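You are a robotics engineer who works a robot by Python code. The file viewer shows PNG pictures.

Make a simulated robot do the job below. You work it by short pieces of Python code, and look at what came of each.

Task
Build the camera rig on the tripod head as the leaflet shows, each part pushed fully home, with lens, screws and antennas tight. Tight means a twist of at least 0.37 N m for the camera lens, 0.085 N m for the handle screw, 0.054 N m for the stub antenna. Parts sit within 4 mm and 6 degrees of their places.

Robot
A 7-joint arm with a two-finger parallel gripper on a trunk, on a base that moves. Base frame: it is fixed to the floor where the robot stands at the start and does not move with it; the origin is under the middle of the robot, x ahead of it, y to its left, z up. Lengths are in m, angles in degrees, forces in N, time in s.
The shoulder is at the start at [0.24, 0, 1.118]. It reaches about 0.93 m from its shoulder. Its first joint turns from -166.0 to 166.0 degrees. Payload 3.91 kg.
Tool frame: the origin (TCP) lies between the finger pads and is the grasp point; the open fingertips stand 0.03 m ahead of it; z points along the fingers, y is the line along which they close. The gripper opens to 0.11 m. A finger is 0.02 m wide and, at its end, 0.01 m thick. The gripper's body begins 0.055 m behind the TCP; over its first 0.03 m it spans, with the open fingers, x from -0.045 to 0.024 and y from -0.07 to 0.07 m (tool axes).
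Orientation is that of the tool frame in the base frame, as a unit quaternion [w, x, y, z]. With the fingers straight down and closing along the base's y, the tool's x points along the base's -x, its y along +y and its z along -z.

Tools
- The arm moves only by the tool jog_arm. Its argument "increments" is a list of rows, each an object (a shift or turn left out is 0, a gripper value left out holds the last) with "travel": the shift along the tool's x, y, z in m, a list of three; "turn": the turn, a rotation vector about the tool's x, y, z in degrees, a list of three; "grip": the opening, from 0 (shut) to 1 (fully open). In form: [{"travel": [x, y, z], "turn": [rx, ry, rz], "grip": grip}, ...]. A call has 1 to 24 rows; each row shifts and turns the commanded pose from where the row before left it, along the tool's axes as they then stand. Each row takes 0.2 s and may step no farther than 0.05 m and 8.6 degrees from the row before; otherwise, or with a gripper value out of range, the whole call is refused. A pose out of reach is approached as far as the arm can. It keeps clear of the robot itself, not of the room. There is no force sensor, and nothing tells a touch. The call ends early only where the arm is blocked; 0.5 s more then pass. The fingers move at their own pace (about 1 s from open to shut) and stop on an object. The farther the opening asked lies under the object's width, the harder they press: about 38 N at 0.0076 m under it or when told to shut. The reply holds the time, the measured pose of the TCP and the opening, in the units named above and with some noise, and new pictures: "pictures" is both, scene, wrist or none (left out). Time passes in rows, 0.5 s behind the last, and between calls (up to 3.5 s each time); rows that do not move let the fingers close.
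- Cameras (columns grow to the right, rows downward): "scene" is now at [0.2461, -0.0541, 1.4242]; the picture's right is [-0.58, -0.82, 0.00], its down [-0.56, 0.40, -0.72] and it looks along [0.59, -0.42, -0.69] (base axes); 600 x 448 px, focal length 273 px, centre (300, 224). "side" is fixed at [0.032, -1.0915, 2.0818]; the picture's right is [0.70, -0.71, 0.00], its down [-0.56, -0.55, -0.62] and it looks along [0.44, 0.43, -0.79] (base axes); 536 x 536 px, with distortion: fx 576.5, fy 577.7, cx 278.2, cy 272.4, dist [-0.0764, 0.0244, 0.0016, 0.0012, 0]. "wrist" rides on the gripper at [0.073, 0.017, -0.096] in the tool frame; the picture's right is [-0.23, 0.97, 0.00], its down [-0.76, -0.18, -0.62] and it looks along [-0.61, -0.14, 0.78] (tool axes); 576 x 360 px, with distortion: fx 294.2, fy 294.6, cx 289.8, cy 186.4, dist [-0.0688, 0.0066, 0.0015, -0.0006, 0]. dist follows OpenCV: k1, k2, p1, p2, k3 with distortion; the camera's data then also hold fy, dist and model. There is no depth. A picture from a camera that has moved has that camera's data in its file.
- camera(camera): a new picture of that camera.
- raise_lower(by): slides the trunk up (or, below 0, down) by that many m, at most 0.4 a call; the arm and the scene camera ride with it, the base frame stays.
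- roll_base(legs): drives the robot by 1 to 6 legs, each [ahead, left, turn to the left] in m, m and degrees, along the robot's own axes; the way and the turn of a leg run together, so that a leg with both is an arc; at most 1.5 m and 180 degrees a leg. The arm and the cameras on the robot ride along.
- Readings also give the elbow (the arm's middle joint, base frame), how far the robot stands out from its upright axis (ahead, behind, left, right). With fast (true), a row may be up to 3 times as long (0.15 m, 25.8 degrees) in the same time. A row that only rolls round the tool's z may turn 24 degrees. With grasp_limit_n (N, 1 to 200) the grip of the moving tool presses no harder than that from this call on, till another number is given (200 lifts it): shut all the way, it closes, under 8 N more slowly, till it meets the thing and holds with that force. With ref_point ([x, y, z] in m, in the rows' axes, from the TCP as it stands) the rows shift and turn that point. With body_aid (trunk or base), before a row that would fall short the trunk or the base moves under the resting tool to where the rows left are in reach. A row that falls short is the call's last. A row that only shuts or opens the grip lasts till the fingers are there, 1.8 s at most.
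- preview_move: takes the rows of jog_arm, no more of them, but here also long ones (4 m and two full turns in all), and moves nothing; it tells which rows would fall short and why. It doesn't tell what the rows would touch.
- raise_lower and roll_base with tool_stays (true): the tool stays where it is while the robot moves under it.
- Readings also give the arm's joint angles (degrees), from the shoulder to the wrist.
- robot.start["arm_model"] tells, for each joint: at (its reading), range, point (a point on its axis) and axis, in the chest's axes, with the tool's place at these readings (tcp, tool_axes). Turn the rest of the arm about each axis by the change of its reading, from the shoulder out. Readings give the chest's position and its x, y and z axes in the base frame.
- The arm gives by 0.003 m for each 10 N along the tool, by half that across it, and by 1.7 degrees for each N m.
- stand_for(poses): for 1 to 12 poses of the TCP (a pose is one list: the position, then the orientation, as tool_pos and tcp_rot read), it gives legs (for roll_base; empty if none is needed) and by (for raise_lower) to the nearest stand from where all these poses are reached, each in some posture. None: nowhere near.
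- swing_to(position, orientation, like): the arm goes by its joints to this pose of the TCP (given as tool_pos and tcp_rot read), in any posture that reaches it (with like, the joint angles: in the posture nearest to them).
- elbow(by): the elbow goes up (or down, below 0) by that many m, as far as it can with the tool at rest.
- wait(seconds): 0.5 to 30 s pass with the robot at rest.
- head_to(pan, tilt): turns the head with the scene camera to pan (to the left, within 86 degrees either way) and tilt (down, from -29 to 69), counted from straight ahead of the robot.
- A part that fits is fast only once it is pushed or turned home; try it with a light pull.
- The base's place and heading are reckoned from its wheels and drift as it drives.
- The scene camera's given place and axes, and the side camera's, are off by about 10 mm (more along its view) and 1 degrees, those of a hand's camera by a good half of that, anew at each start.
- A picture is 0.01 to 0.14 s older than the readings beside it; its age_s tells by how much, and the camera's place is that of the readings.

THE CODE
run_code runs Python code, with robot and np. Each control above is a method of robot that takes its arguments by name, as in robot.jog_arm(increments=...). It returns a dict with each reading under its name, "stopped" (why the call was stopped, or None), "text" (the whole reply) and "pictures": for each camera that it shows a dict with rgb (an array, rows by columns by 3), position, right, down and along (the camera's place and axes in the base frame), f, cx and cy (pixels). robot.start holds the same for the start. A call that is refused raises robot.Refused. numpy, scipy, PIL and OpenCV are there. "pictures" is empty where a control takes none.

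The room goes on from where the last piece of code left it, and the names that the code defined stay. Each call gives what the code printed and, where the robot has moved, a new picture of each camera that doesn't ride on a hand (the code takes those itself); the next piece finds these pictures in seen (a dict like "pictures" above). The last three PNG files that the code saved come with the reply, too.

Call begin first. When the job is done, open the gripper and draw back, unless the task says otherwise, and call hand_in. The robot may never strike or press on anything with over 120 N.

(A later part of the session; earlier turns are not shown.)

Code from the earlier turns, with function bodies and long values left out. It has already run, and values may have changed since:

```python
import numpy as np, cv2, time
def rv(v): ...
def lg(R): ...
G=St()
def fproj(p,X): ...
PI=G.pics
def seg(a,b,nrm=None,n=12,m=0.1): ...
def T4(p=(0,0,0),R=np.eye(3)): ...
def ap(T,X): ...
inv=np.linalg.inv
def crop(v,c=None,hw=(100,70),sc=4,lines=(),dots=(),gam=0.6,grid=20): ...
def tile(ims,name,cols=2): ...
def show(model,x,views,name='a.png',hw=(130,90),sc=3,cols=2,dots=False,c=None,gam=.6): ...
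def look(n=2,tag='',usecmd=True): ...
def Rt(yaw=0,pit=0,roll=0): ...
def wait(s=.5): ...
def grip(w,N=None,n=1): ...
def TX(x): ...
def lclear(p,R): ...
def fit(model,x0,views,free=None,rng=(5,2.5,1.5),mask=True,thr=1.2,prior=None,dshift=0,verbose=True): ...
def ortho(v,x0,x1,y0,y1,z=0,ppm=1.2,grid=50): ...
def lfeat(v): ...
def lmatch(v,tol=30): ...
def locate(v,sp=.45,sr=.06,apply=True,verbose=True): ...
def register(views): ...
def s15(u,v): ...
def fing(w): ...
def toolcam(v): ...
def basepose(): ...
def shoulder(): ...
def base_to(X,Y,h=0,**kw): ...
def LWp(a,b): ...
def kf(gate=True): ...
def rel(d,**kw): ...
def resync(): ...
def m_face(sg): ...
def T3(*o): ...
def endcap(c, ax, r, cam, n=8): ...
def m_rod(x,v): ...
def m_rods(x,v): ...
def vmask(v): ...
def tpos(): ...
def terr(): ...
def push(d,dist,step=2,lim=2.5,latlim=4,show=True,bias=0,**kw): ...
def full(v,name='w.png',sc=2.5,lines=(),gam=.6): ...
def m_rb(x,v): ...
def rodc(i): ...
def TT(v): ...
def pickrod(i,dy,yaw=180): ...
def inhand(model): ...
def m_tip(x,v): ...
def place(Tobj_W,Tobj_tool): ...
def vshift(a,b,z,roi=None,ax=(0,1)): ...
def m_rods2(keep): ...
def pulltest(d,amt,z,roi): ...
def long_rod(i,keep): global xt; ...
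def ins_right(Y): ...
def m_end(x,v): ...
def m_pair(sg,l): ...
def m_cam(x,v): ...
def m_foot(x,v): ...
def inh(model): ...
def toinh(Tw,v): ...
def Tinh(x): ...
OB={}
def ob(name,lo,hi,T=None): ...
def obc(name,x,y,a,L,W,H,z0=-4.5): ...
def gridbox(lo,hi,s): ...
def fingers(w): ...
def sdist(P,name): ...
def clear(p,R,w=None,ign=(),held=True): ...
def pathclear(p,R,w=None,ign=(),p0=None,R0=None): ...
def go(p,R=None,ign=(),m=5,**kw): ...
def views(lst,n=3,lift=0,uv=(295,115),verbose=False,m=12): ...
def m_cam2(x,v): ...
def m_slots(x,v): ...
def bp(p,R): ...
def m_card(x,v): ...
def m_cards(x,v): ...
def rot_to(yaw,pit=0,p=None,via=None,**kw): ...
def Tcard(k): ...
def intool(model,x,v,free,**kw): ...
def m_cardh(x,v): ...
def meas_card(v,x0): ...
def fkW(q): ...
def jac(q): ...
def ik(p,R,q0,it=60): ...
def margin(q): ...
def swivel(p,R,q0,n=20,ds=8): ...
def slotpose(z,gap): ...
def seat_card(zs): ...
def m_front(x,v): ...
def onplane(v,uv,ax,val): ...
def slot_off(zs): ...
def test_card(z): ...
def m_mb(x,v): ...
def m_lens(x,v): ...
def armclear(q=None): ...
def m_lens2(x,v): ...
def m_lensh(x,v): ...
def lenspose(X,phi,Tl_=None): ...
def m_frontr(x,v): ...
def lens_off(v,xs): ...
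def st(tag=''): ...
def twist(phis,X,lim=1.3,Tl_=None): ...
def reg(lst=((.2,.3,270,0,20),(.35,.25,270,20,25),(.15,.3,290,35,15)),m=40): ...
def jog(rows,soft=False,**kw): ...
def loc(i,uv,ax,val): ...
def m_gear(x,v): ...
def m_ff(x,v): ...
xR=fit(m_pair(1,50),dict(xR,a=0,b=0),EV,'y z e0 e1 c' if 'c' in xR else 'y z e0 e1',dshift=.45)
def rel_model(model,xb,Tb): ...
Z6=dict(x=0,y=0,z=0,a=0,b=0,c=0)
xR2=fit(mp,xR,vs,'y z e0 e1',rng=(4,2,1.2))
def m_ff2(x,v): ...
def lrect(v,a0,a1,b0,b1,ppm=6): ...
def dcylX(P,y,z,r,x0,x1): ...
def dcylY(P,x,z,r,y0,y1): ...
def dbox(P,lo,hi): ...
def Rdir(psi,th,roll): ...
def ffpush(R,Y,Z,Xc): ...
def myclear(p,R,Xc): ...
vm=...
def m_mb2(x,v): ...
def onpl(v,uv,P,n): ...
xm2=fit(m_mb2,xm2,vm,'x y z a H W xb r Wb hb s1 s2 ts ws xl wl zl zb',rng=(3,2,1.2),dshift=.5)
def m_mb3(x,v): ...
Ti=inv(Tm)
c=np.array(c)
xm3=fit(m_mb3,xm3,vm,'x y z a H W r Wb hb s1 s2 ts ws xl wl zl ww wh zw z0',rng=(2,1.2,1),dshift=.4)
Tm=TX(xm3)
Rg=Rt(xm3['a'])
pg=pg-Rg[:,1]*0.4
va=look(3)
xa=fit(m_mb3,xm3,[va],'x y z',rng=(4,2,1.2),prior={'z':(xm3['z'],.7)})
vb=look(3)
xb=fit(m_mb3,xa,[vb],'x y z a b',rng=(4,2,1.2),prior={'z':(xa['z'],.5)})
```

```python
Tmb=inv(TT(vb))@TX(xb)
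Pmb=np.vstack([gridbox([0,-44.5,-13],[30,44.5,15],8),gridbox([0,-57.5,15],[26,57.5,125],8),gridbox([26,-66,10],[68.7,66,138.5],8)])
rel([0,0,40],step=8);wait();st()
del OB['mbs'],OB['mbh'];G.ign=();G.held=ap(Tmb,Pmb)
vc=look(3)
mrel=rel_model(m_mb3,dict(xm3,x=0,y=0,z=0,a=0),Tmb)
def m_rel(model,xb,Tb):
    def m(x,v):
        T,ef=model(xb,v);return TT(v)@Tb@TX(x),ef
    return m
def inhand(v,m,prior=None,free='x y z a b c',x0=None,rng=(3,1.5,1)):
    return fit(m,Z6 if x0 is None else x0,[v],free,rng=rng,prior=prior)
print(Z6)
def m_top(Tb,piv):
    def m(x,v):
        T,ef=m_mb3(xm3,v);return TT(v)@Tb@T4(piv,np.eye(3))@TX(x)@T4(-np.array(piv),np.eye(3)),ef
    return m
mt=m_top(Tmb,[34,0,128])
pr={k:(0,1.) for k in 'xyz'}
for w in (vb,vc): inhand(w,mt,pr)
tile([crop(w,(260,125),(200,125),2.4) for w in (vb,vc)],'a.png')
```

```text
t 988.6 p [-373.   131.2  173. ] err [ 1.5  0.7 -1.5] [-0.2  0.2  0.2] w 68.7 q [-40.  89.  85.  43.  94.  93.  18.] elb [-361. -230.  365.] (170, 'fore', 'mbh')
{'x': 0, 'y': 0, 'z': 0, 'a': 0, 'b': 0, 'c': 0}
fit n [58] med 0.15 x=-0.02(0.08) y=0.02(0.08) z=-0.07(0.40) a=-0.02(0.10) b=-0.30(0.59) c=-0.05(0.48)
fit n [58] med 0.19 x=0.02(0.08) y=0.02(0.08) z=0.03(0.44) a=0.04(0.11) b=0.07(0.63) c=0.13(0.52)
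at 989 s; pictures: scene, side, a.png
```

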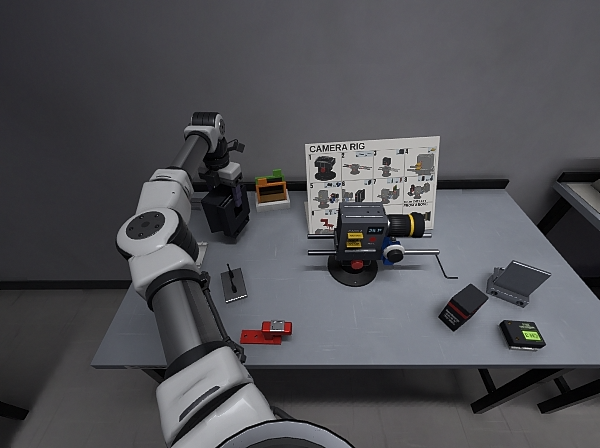

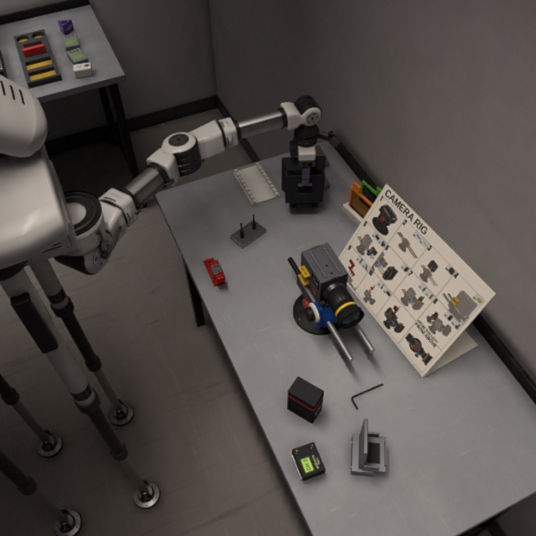

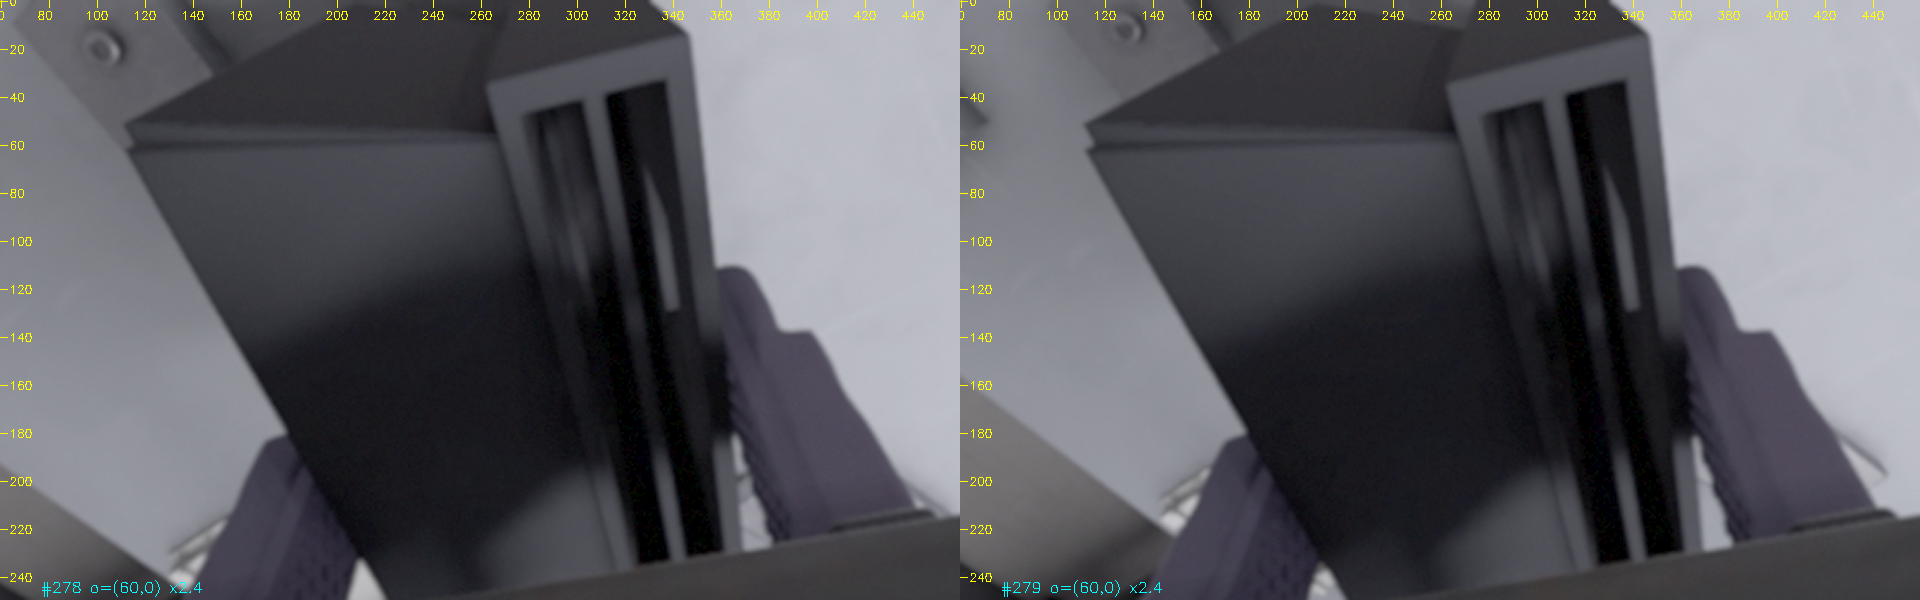

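```python
Tmb[2,3]=125.1
pw,Rw=place(T4([245,0.3,95.3],np.eye(3)),Tmb);print(pw,lg(Rw@Rt(0).T))
go([-350,60,300]);go([-250,-80,400],Rt(100));st()
go([50,-130,400],Rt(40));go([290,-40,400],Rw);st()
vs=[]
for p in ([290,-45,290],[290,-25,240],[280,0,222]):
    go(p,Rw);wait();vs.append(look(3));st()
mp=m_pair(1,45)
xR3=fit(mp,xR2,vs,'y z e0 e1',rng=(4,2,1.2))
for w in vs: fit(mp,xR3,[w],'y z e0',rng=(2,1.2),prior={'z':(xR3['z'],1)})
inhand(vs[-1],mt,pr)
tile([crop(w,None,(288,180),1.6,grid=40,lines=[fproj(w,ap(TX(xR3),e['line'])) for e in mp(xR3,w)[1](ap(inv(TX(xR3)),w['position']))]) for w in vs],'a.png',2)
```

```text
[279.5354   0.7194 220.1979] [0.1875 0.3421 0.1758]
 t 992.6 p [-250.4  -78.6  398.5] err [-0.4  1.3 -1.4] [-0.3  0.1  0.1] w 68.7 q [-65. 108.  69. 100.  68. 107.  39.] elb [-450. -355.  489.] (341, 'upper', 'handle')
 t 998.1 p [288.5 -40.2 398.4] err [-1.5 -0.1 -1.4] [-0.3  0.1 -0. ] w 68.7 q [ 23. 109.  85.  37.  82. 109. 118.] elb [   7. -230.  487.] (266, 'upper', 'body')
 t 999.9 p [289.7 -42.7 288.2] err [-0.3  2.  -1.5] [-0.3  0.1  0.1] w 68.7 q [ 15. 101.  87.  54.  83.  99. 110.] elb [ -30. -197.  434.] (200, 'fore', 'body')
 t 1001.2 p [288.7 -23.1 237.7] err [-1.2  1.7 -2. ] [-0.3  0.1  0.1] w 68.7 q [ 16.  97.  89.  51.  85.  96. 113.] elb [ -25. -195.  409.] (167, 'fore', 'body')
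 t 1003.3 p [281.4   2.6 222. ] err [ 1.4  2.5 -0. ] [-0.3  0.1 -0. ] w 68.7 q [ 16.  96.  90.  46.  86.  94. 117.] elb [ -21. -195.  400.] (153, 'fore', 'body')
fit n [71, 85, 78] med 0.17 y=2.04(0.14) z=92.95(0.34) e0=215.33(0.13) e1=211.21(0.18)
fit n [71] med 0.13 y=0.63(0.84) z=95.37(1.70) e0=215.70(0.38)
fit n [86] med 0.11 y=1.75(0.19) z=93.46(0.43) e0=215.59(0.18)
fit n [75] med 0.12 y=2.13(0.16) z=93.19(0.43) e0=215.24(0.19)
fit n [53] med 0.19 x=0.28(0.08) y=-0.28(0.11) z=1.29(0.57) a=-0.06(0.15) b=0.99(0.58) c=1.31(0.62)
at 1003 s; pictures: scene, side, a.png
```

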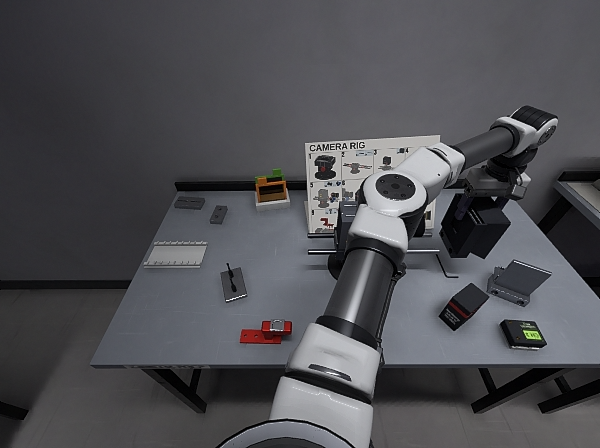

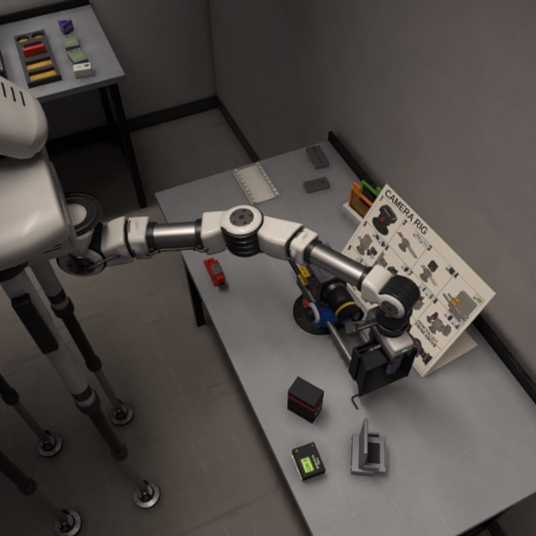

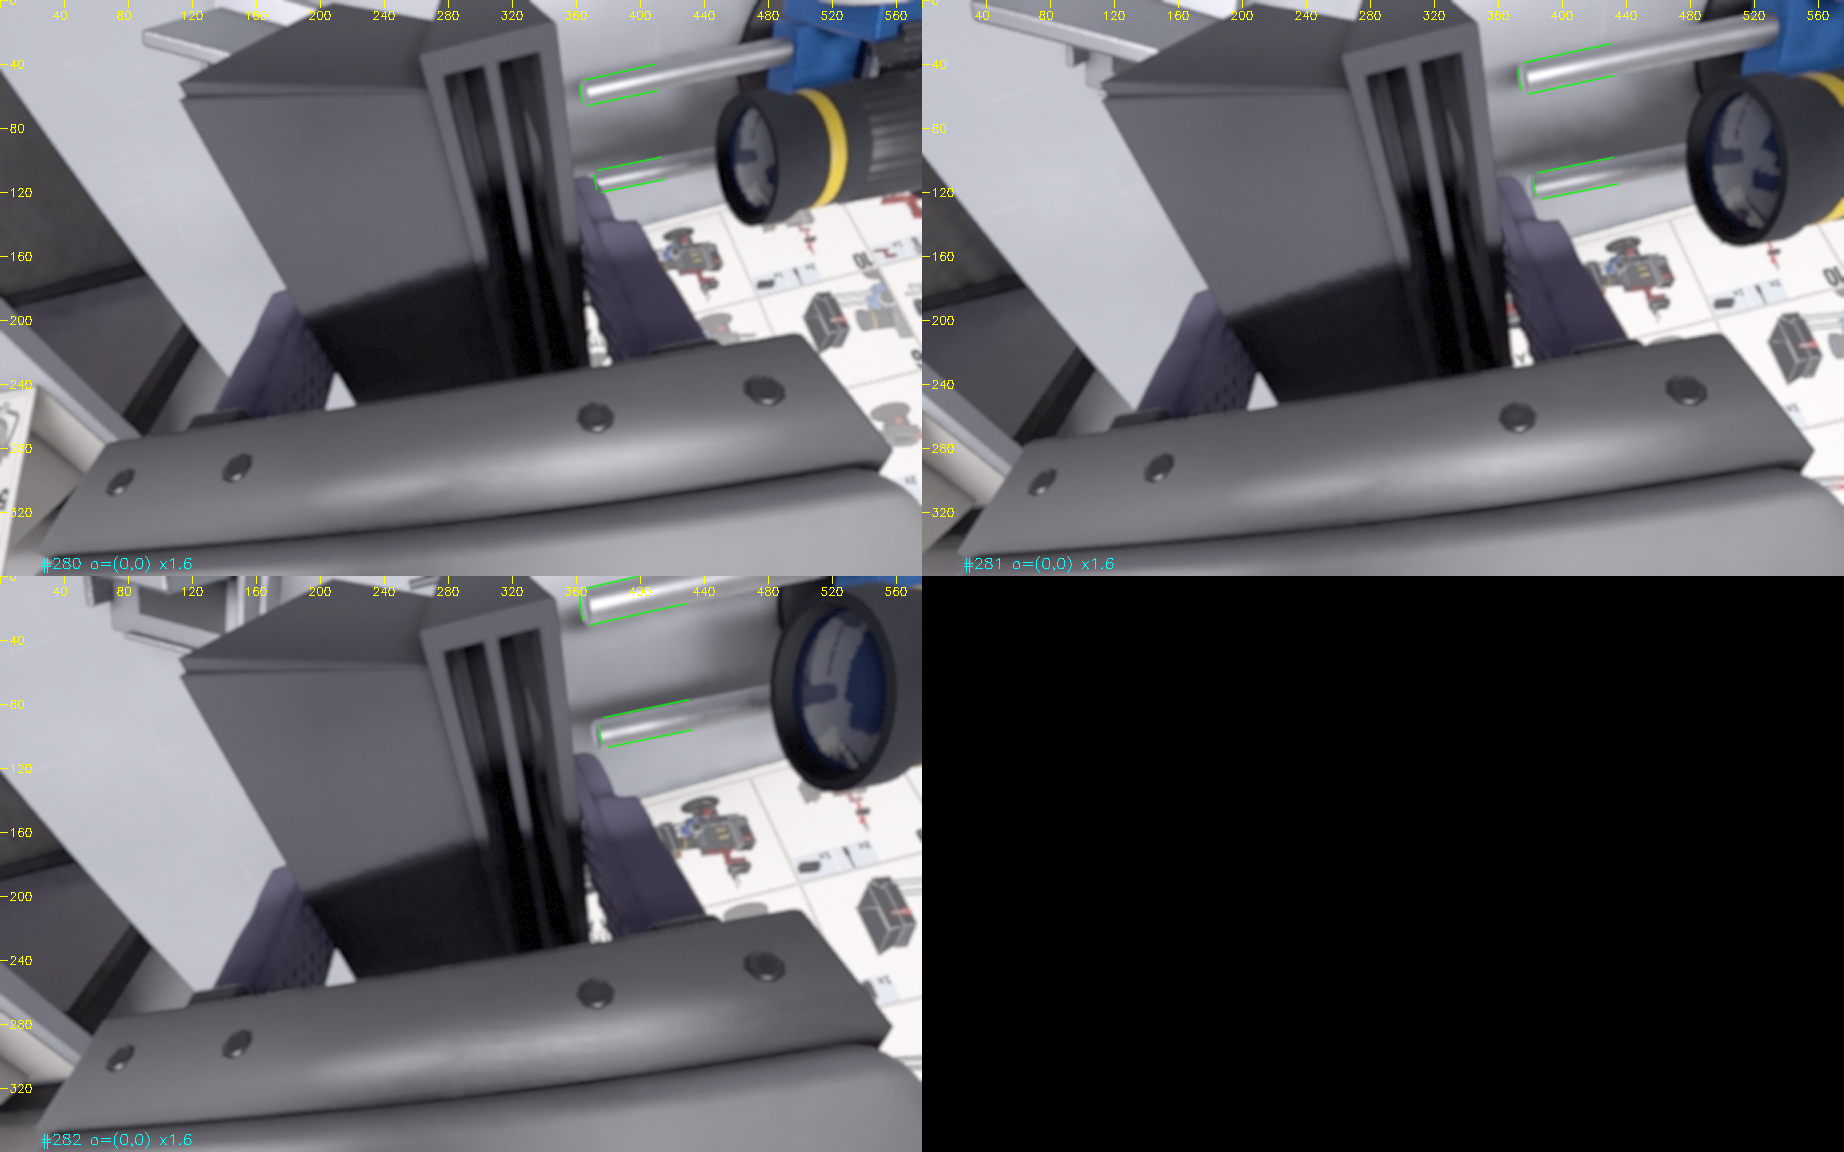

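```python
v=vs[-1]
L=lambda w:[fproj(w,ap(TT(w)@Tmb,e['line'])) for e in m_mb3(xm3,w)[1](ap(inv(TT(w)@Tmb),w['position']))]
tile([crop(w,(230,45),(130,45),7,lines=L(w),gam=.7) for w in (vc,v)]+[crop(w,(280,190),(130,45),7,lines=L(w),gam=.7) for w in (v,)],'a.png',1)
```

```text
at 1003 s; pictures: a.png
```

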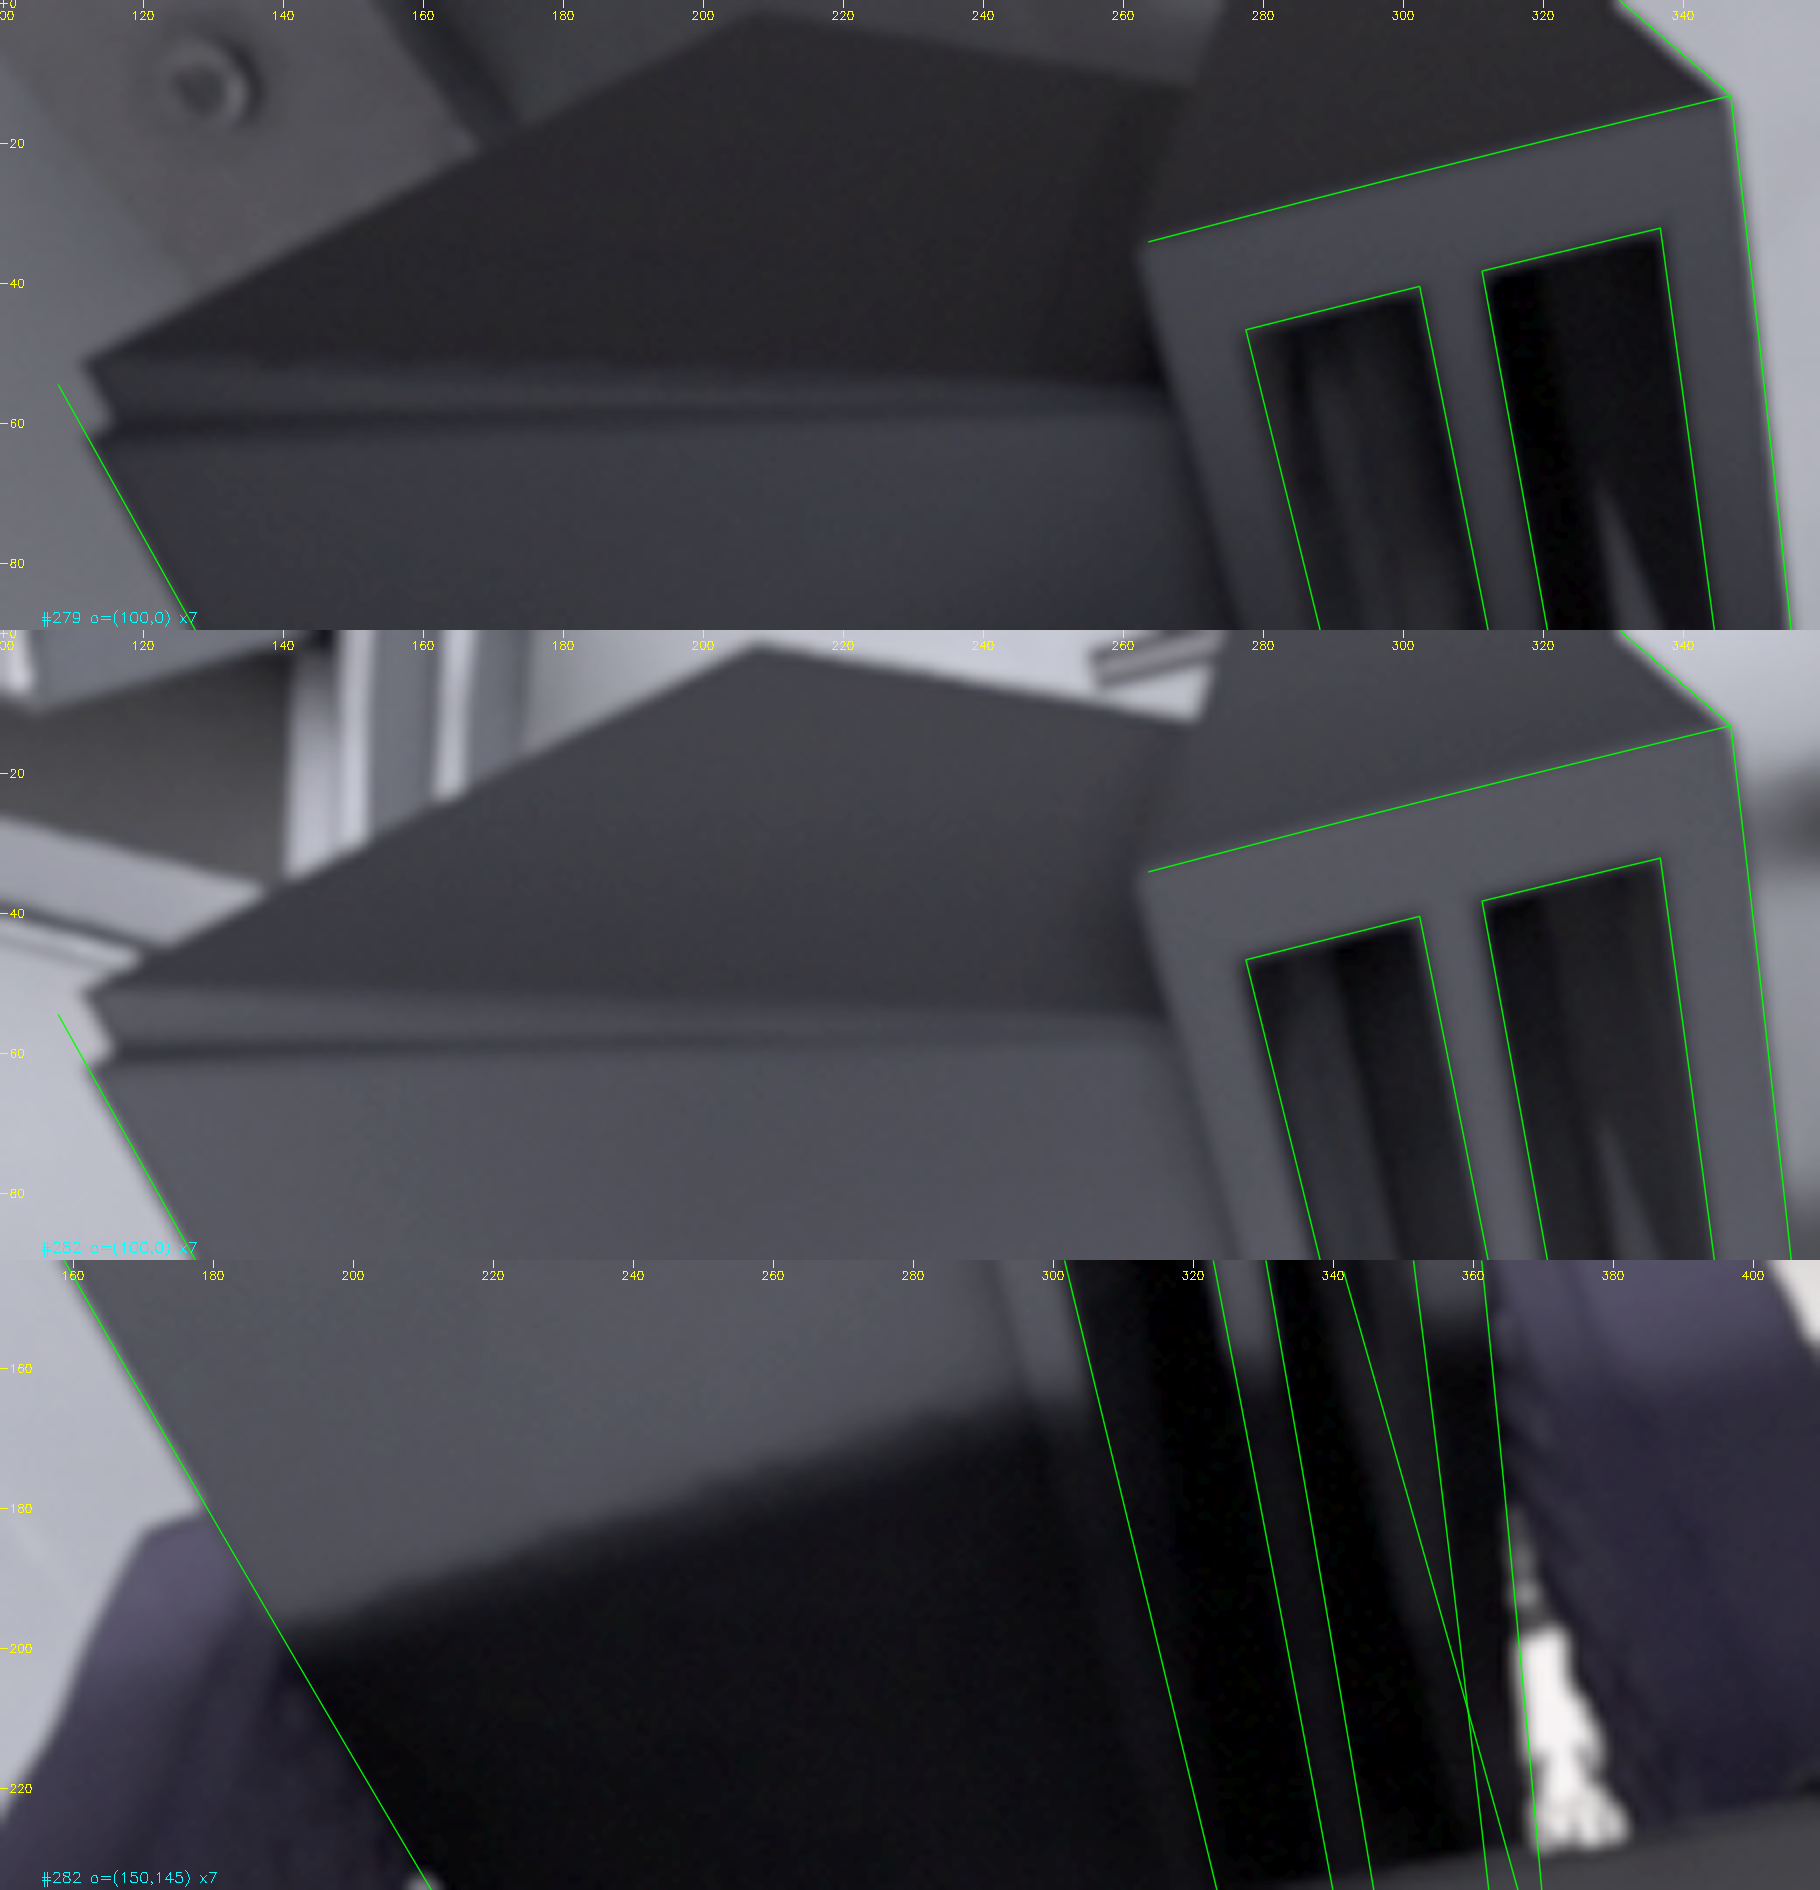

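```python
mp=m_pair(1,40)
def align_rods(Tobj,X,mp,xR,z=95.3,it=2):
    for k in range(it):
        wait();v=look(3,usecmd=False);xr=fit(mp,dict(xR,z=z),[v],'y',rng=(3,1.5,1),verbose=False)
        To=TT(v)@Tobj;d=np.array([X,xr['y'],z])-To[:3,3];r=lg(To[:3,:3].T)
        print('rod y %.2f'%xr['y'],'obj',To[:3,3].round(1),'d',d.round(2),'r',r.round(2))
        if k==it-1: break
        Rn=rv(r)@G.R;pn=G.p+d+(G.R-Rn)@Tobj[:3,3];go(pn,Rn,step=6,free=False)
    return v,d,r
G.ign=('held:rodRf','held:rodRn')
go(pw+[-15,-1,1],Rw,step=8)
v,d,r=align_rods(Tmb,228,mp,dict(xR,e0=215.3,e1=215.3),it=3);st()
full(v,lines=[fproj(v,ap(TT(v)@Tmb,np.array([[-60,s*30+t*7.5,0],[0,s*30+t*7.5,0]]))) for s in(1,-1) for t in (1,-1)])
```

```text
rod y 0.93 obj [229.8   1.1  96.2] d [-1.77 -0.12 -0.88] r [ 0.11 -0.04 -0.08]
rod y 1.00 obj [227.5   0.2  95. ] d [0.55 0.8  0.35] r [ 0.07 -0.12  0.07]
rod y 0.04 obj [228.2   0.3  95.1] d [-0.17 -0.22  0.2 ] r [ 0.16 -0.16  0.04]
 t 1006.7 p [262.6   1.4 219.9] err [-0.4  1.4 -0.9] [-0.5  0.3 -0. ] w 68.7 q [ 13.  96.  90.  51.  86.  94. 116.] elb [ -43. -187.  400.] (147, 'fore', 'body')
at 1007 s; pictures: scene, side, w.png
```

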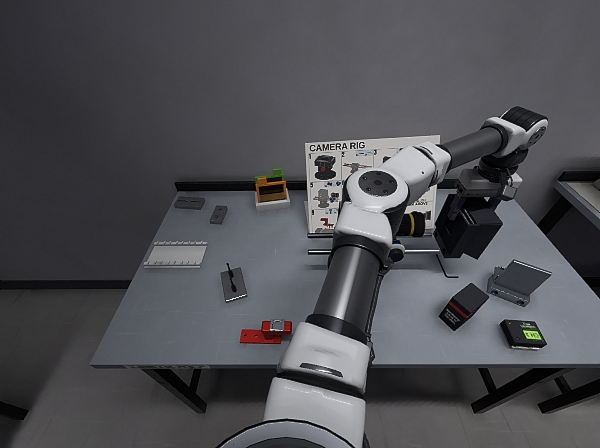

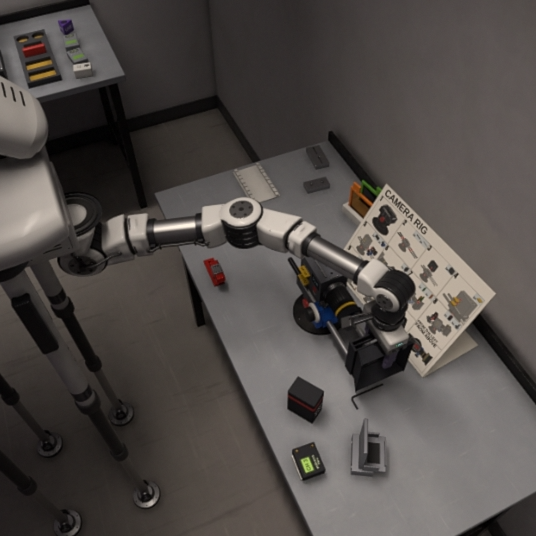

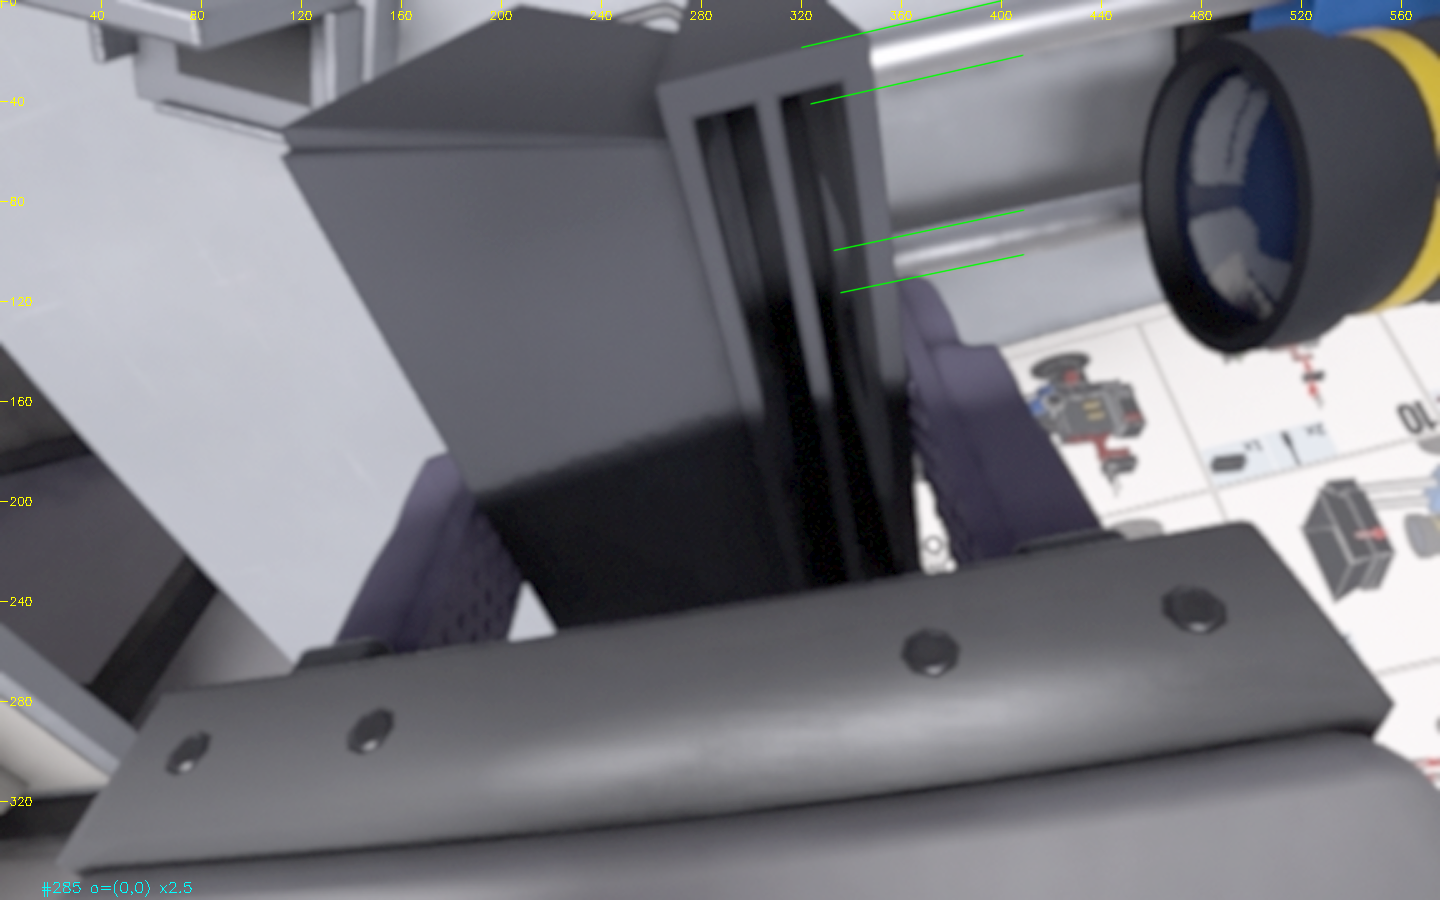

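```python
def push2(d,dist,step=2,lim=2.5,rlim=0.6,latlim=4,show=True,**kw):
    d=np.array(d,float);d/=np.linalg.norm(d);p0=G.p.copy();s=0;e0,r0=terr()
    while s<dist-1e-6:
        s=min(dist,s+step);go(p0+d*s,step=min(step,4),free=False,**kw);e,r=terr();lag=-e@d;lat=e-d*(e@d)
        if show: print('s %.1f at'%s,(G.p+e).round(1),'lag %.1f'%lag,'lat',lat.round(1),'drot',(r-r0).round(1),'w %.1f'%(G.last['gripper_width']*1000))
        if lag>lim or np.linalg.norm(lat)>latlim or np.linalg.norm(r-r0)>rlim: return False
    return True
rel([-8,0,0],step=4,free=False)
ok=push2([-1,0,0],22,step=2,lim=2.8,rlim=.6);print(ok)
v=look(3,usecmd=False);inhand(v,mt,pr)
full(v,lines=L(v))
```

```text
s 2.0 at [253.6   1.1 219.7] lag 0.7 lat [ 0.   1.1 -1.1] drot [-0.  0. -0.] w 68.7
s 4.0 at [251.7   1.5 220.6] lag 0.7 lat [ 0.   1.5 -0.1] drot [ 0.  -0.1  0. ] w 68.7
s 6.0 at [248.6   1.2 220.8] lag -0.3 lat [0.  1.2 0. ] drot [ 0.  -0.1 -0. ] w 68.7
s 8.0 at [248.5   1.4 221.3] lag 1.6 lat [0.  1.4 0.6] drot [-0.  -0.5  0. ] w 68.7
s 10.0 at [244.5   2.3 219.7] lag -0.5 lat [ 0.   2.3 -1. ] drot [ 0.1 -0.1  0.1] w 68.7
s 12.0 at [243.7   1.5 221.5] lag 0.8 lat [0.  1.5 0.8] drot [-0.1 -0.3  0.1] w 68.7
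s 14.0 at [240.3   0.9 220.5] lag -0.6 lat [ 0.   0.9 -0.2] drot [-0.  -0.2  0. ] w 68.7
s 16.0 at [238.9   1.5 220.6] lag -0.0 lat [ 0.   1.5 -0.2] drot [-0.1 -0.5  0.1] w 68.7
s 18.0 at [237.1   1.1 220.6] lag 0.2 lat [ 0.   1.1 -0.2] drot [ 0.1 -0.3  0.1] w 68.7
s 20.0 at [235.3   2.3 221.1] lag 0.3 lat [0.  2.3 0.3] drot [ 0.1 -0.4 -0. ] w 68.7
s 22.0 at [233.6   1.9 219.9] lag 0.7 lat [ 0.   1.9 -0.8] drot [-0.1 -0.4  0.1] w 68.7
True
fit n [55] med 0.19 x=0.30(0.08) y=-0.29(0.10) z=1.24(0.53) a=-0.09(0.14) b=1.00(0.57) c=1.30(0.60)
at 1013 s; pictures: scene, side, w.png
```

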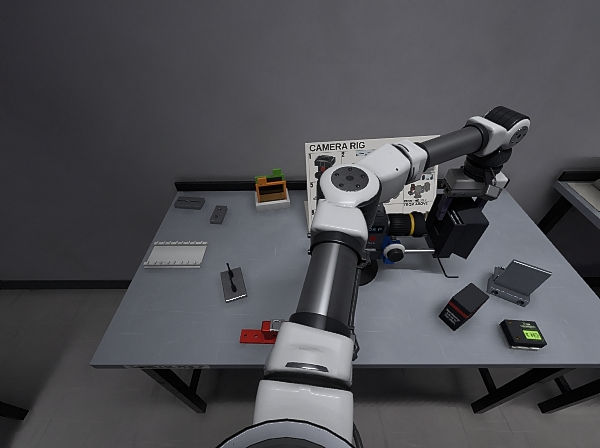

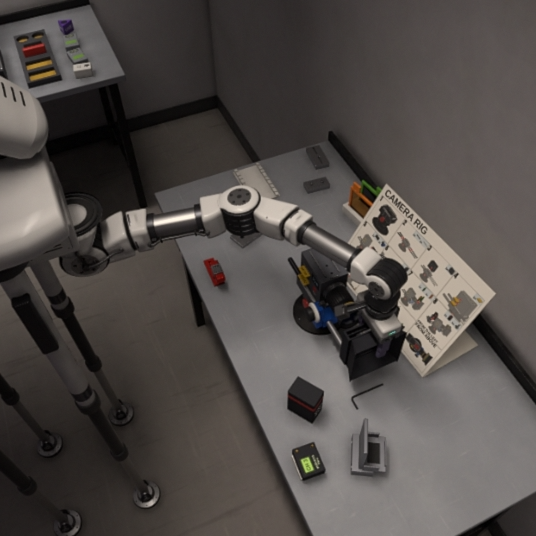

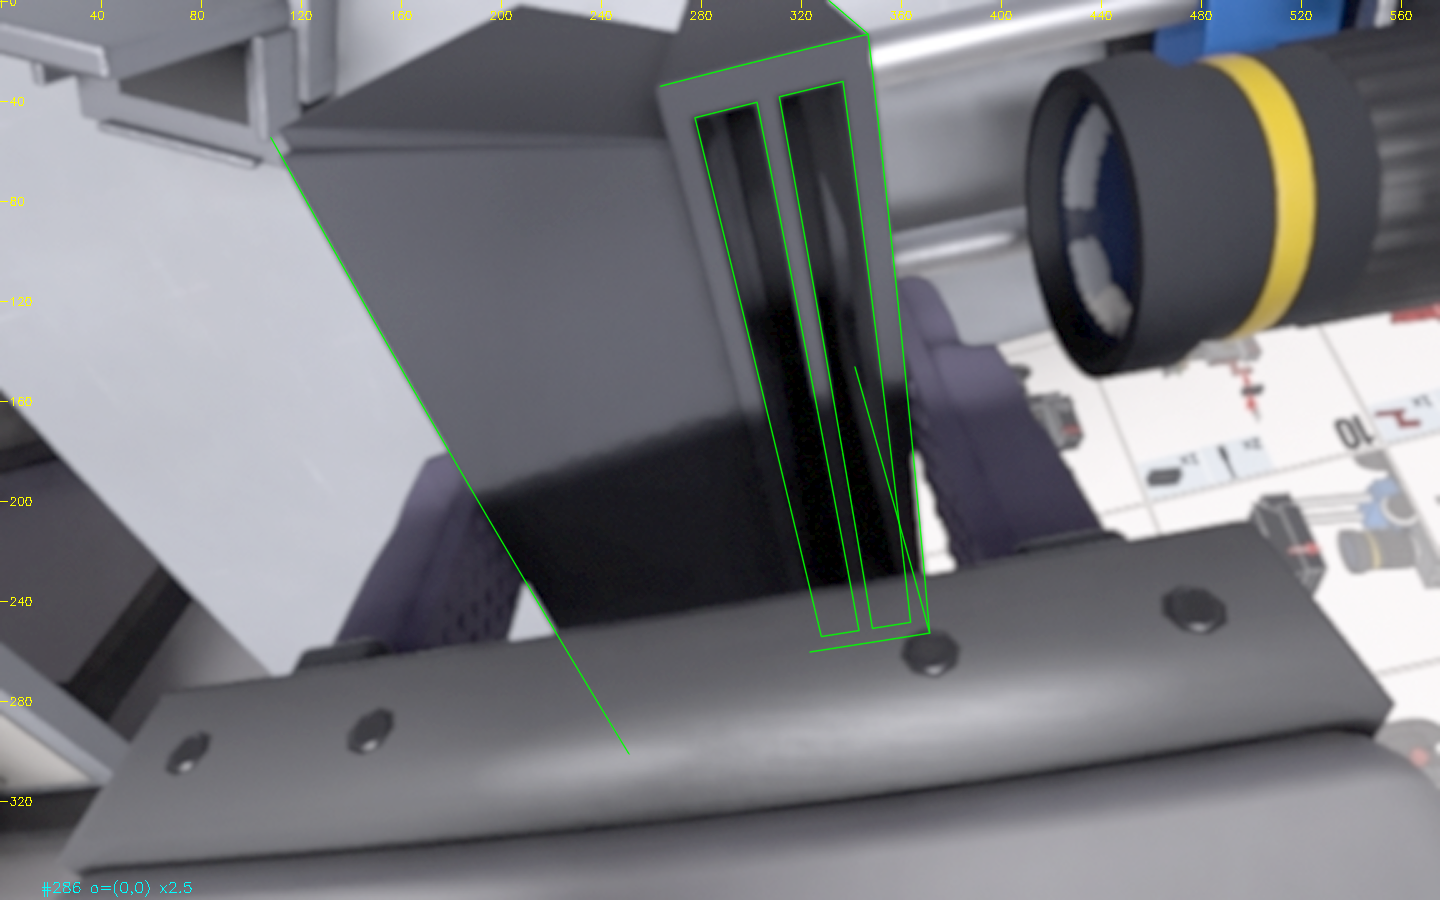

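```python
rel([0,0,0.5],free=False)
ok=push2([-1,0,0],24,step=2,lim=2.8,rlim=.8,m=2);print(ok)
v=look(3,usecmd=False);inhand(v,mt,pr);print((TT(v)@Tmb)[:3,3],lg((TT(v)@Tmb)[:3,:3]))
full(v,lines=L(v))
```

```text
s 2.0 at [231.8   2.6 221.1] lag 0.8 lat [ 0.   2.6 -0.2] drot [-0.1 -0.1 -0. ] w 68.7
s 4.0 at [230.1   2.2 220.4] lag 1.2 lat [ 0.   2.1 -0.9] drot [-0.1 -0.1  0. ] w 68.7
s 6.0 at [227.7   1.6 220.2] lag 0.7 lat [ 0.   1.6 -1.1] drot [-0.  -0.1 -0. ] w 68.7
s 8.0 at [225.7   1.2 220.8] lag 0.8 lat [ 0.   1.2 -0.5] drot [-0.1 -0.1 -0. ] w 68.7
s 10.0 at [223.    1.6 220.7] lag 0.1 lat [ 0.   1.6 -0.5] drot [-0.2 -0.2  0.1] w 68.7
s 12.0 at [221.9   2.9 220.3] lag 0.9 lat [ 0.   2.9 -0.9] drot [-0.2 -0.2  0.1] w 68.7
s 14.0 at [220.1   1.8 220.6] lag 1.2 lat [ 0.   1.8 -0.7] drot [-0.1 -0.1  0. ] w 68.7
s 16.0 at [218.6   1.6 219.6] lag 1.6 lat [ 0.   1.6 -1.6] drot [-0. -0. -0.] w 68.7
s 18.0 at [216.3   1.1 220.6] lag 1.3 lat [ 0.   1.1 -0.7] drot [-0. -0. -0.] w 68.7
s 20.0 at [213.5   1.1 221.2] lag 0.5 lat [ 0.   1.1 -0. ] drot [ 0.1  0.1 -0. ] w 68.7
s 22.0 at [211.9   1.3 220.2] lag 0.9 lat [ 0.   1.3 -1.1] drot [-0.   0.2 -0.1] w 68.7
s 24.0 at [210.9   0.9 220.6] lag 2.0 lat [ 0.   0.9 -0.7] drot [-0.1  0.1 -0. ] w 68.7
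True
fit n [53] med 0.15 x=0.29(0.08) y=-0.28(0.10) z=1.34(0.56) a=-0.06(0.15) b=1.06(0.58) c=1.36(0.62)
[176.4999   0.1522  95.6241] [-0.1564 -0.0544 -0.0092]
at 1020 s; pictures: scene, side, w.png
```

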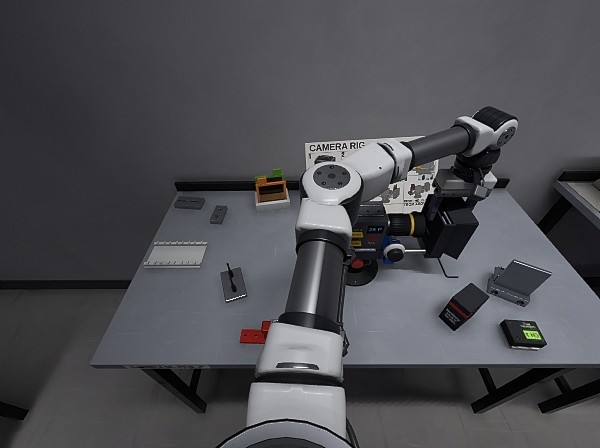

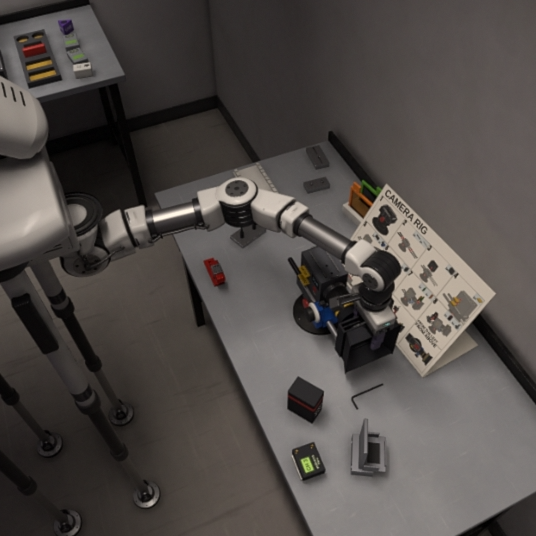

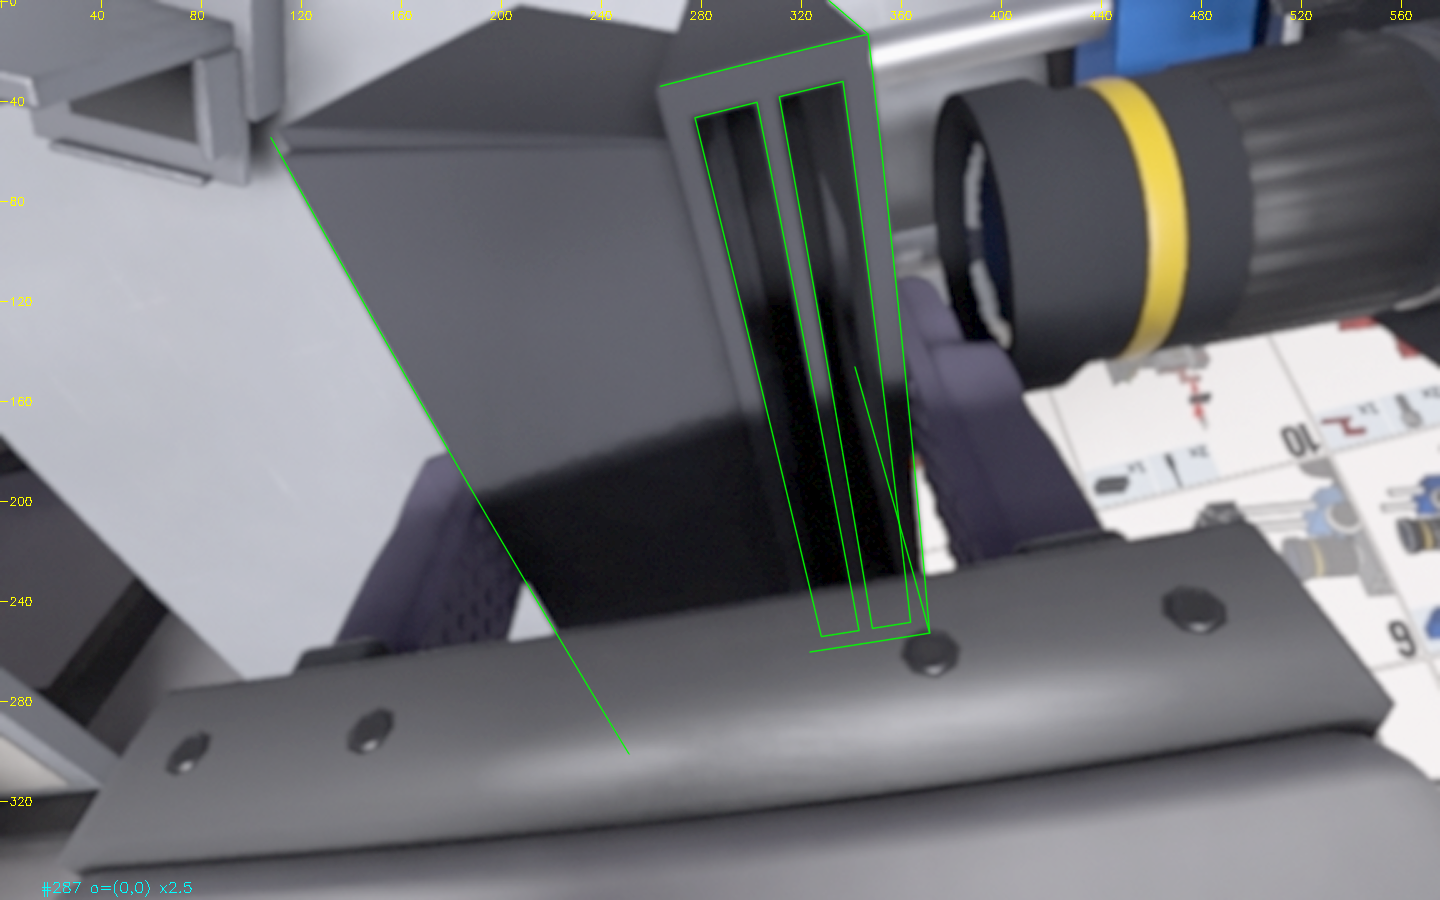

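```python
grip(77,n=3);wait();G.held=None;G.ign=()
xM=dict(xm3,x=176.5,y=0.2,z=95.4,a=0,b=0,c=0)
rel([0,0,30],m=1,step=8);rel([0,0,50],m=1)
def setmb(x):
    T=TX(x);ob('mbs',[0,-57.5,-13],[26,57.5,125],T);ob('mbh',[26,-66,8],[68.7,66,138.5],T)
setmb(xM)
go([240,-60,310],Rt(45,0))
vs=views([(45,15,260,[235,0,120]),(20,20,260,[215,-30,120]),(70,5,260,[240,0,150])],n=3,verbose=True)
xM=fit(m_mb2,xM,vs,'x y z b zb',rng=(4,2,1.2),prior={'z':(95.4,.5),'y':(.2,.5)})
show(m_mb2,xM,vs,hw=(150,110),sc=3,gam=.45)
```

```text
d=292 t 1027.9 p [295.4 -64.  267.8] err [ 0.1 -0.6  0.2] [0.1 0.2 0.2] w 77.6 q [ 19. 104.  97.  60.  88. 100.  58.] elb [ -10. -209.  448.] (176, 'fore', 'mbh')
d=260 t 1029.7 p [ 242.  -102.2  238.6] err [0.3 0.6 1.6] [-0.1  0.1  0.2] w 77.6 q [  5. 106.  96.  90.  93.  92.  66.] elb [ -94. -185.  458.] (163, 'fore', 'mbh')
d=260 t 1033.7 p [281.8 -15.2 284.4] err [-0.2 -0.   1.4] [-0.1  0.2 -0.2] w 77.6 q [ 20. 103.  94.  44.  82. 100.  47.] elb [  -5. -209.  441.] (179, 'fore', 'mbh')
fit n [56, 29, 95] med 0.28 x=175.69(0.25) y=0.87(0.12) z=94.59(0.15) b=0.24(0.10) zb=14.85(0.51)
at 1034 s; pictures: scene, side, a.png
```

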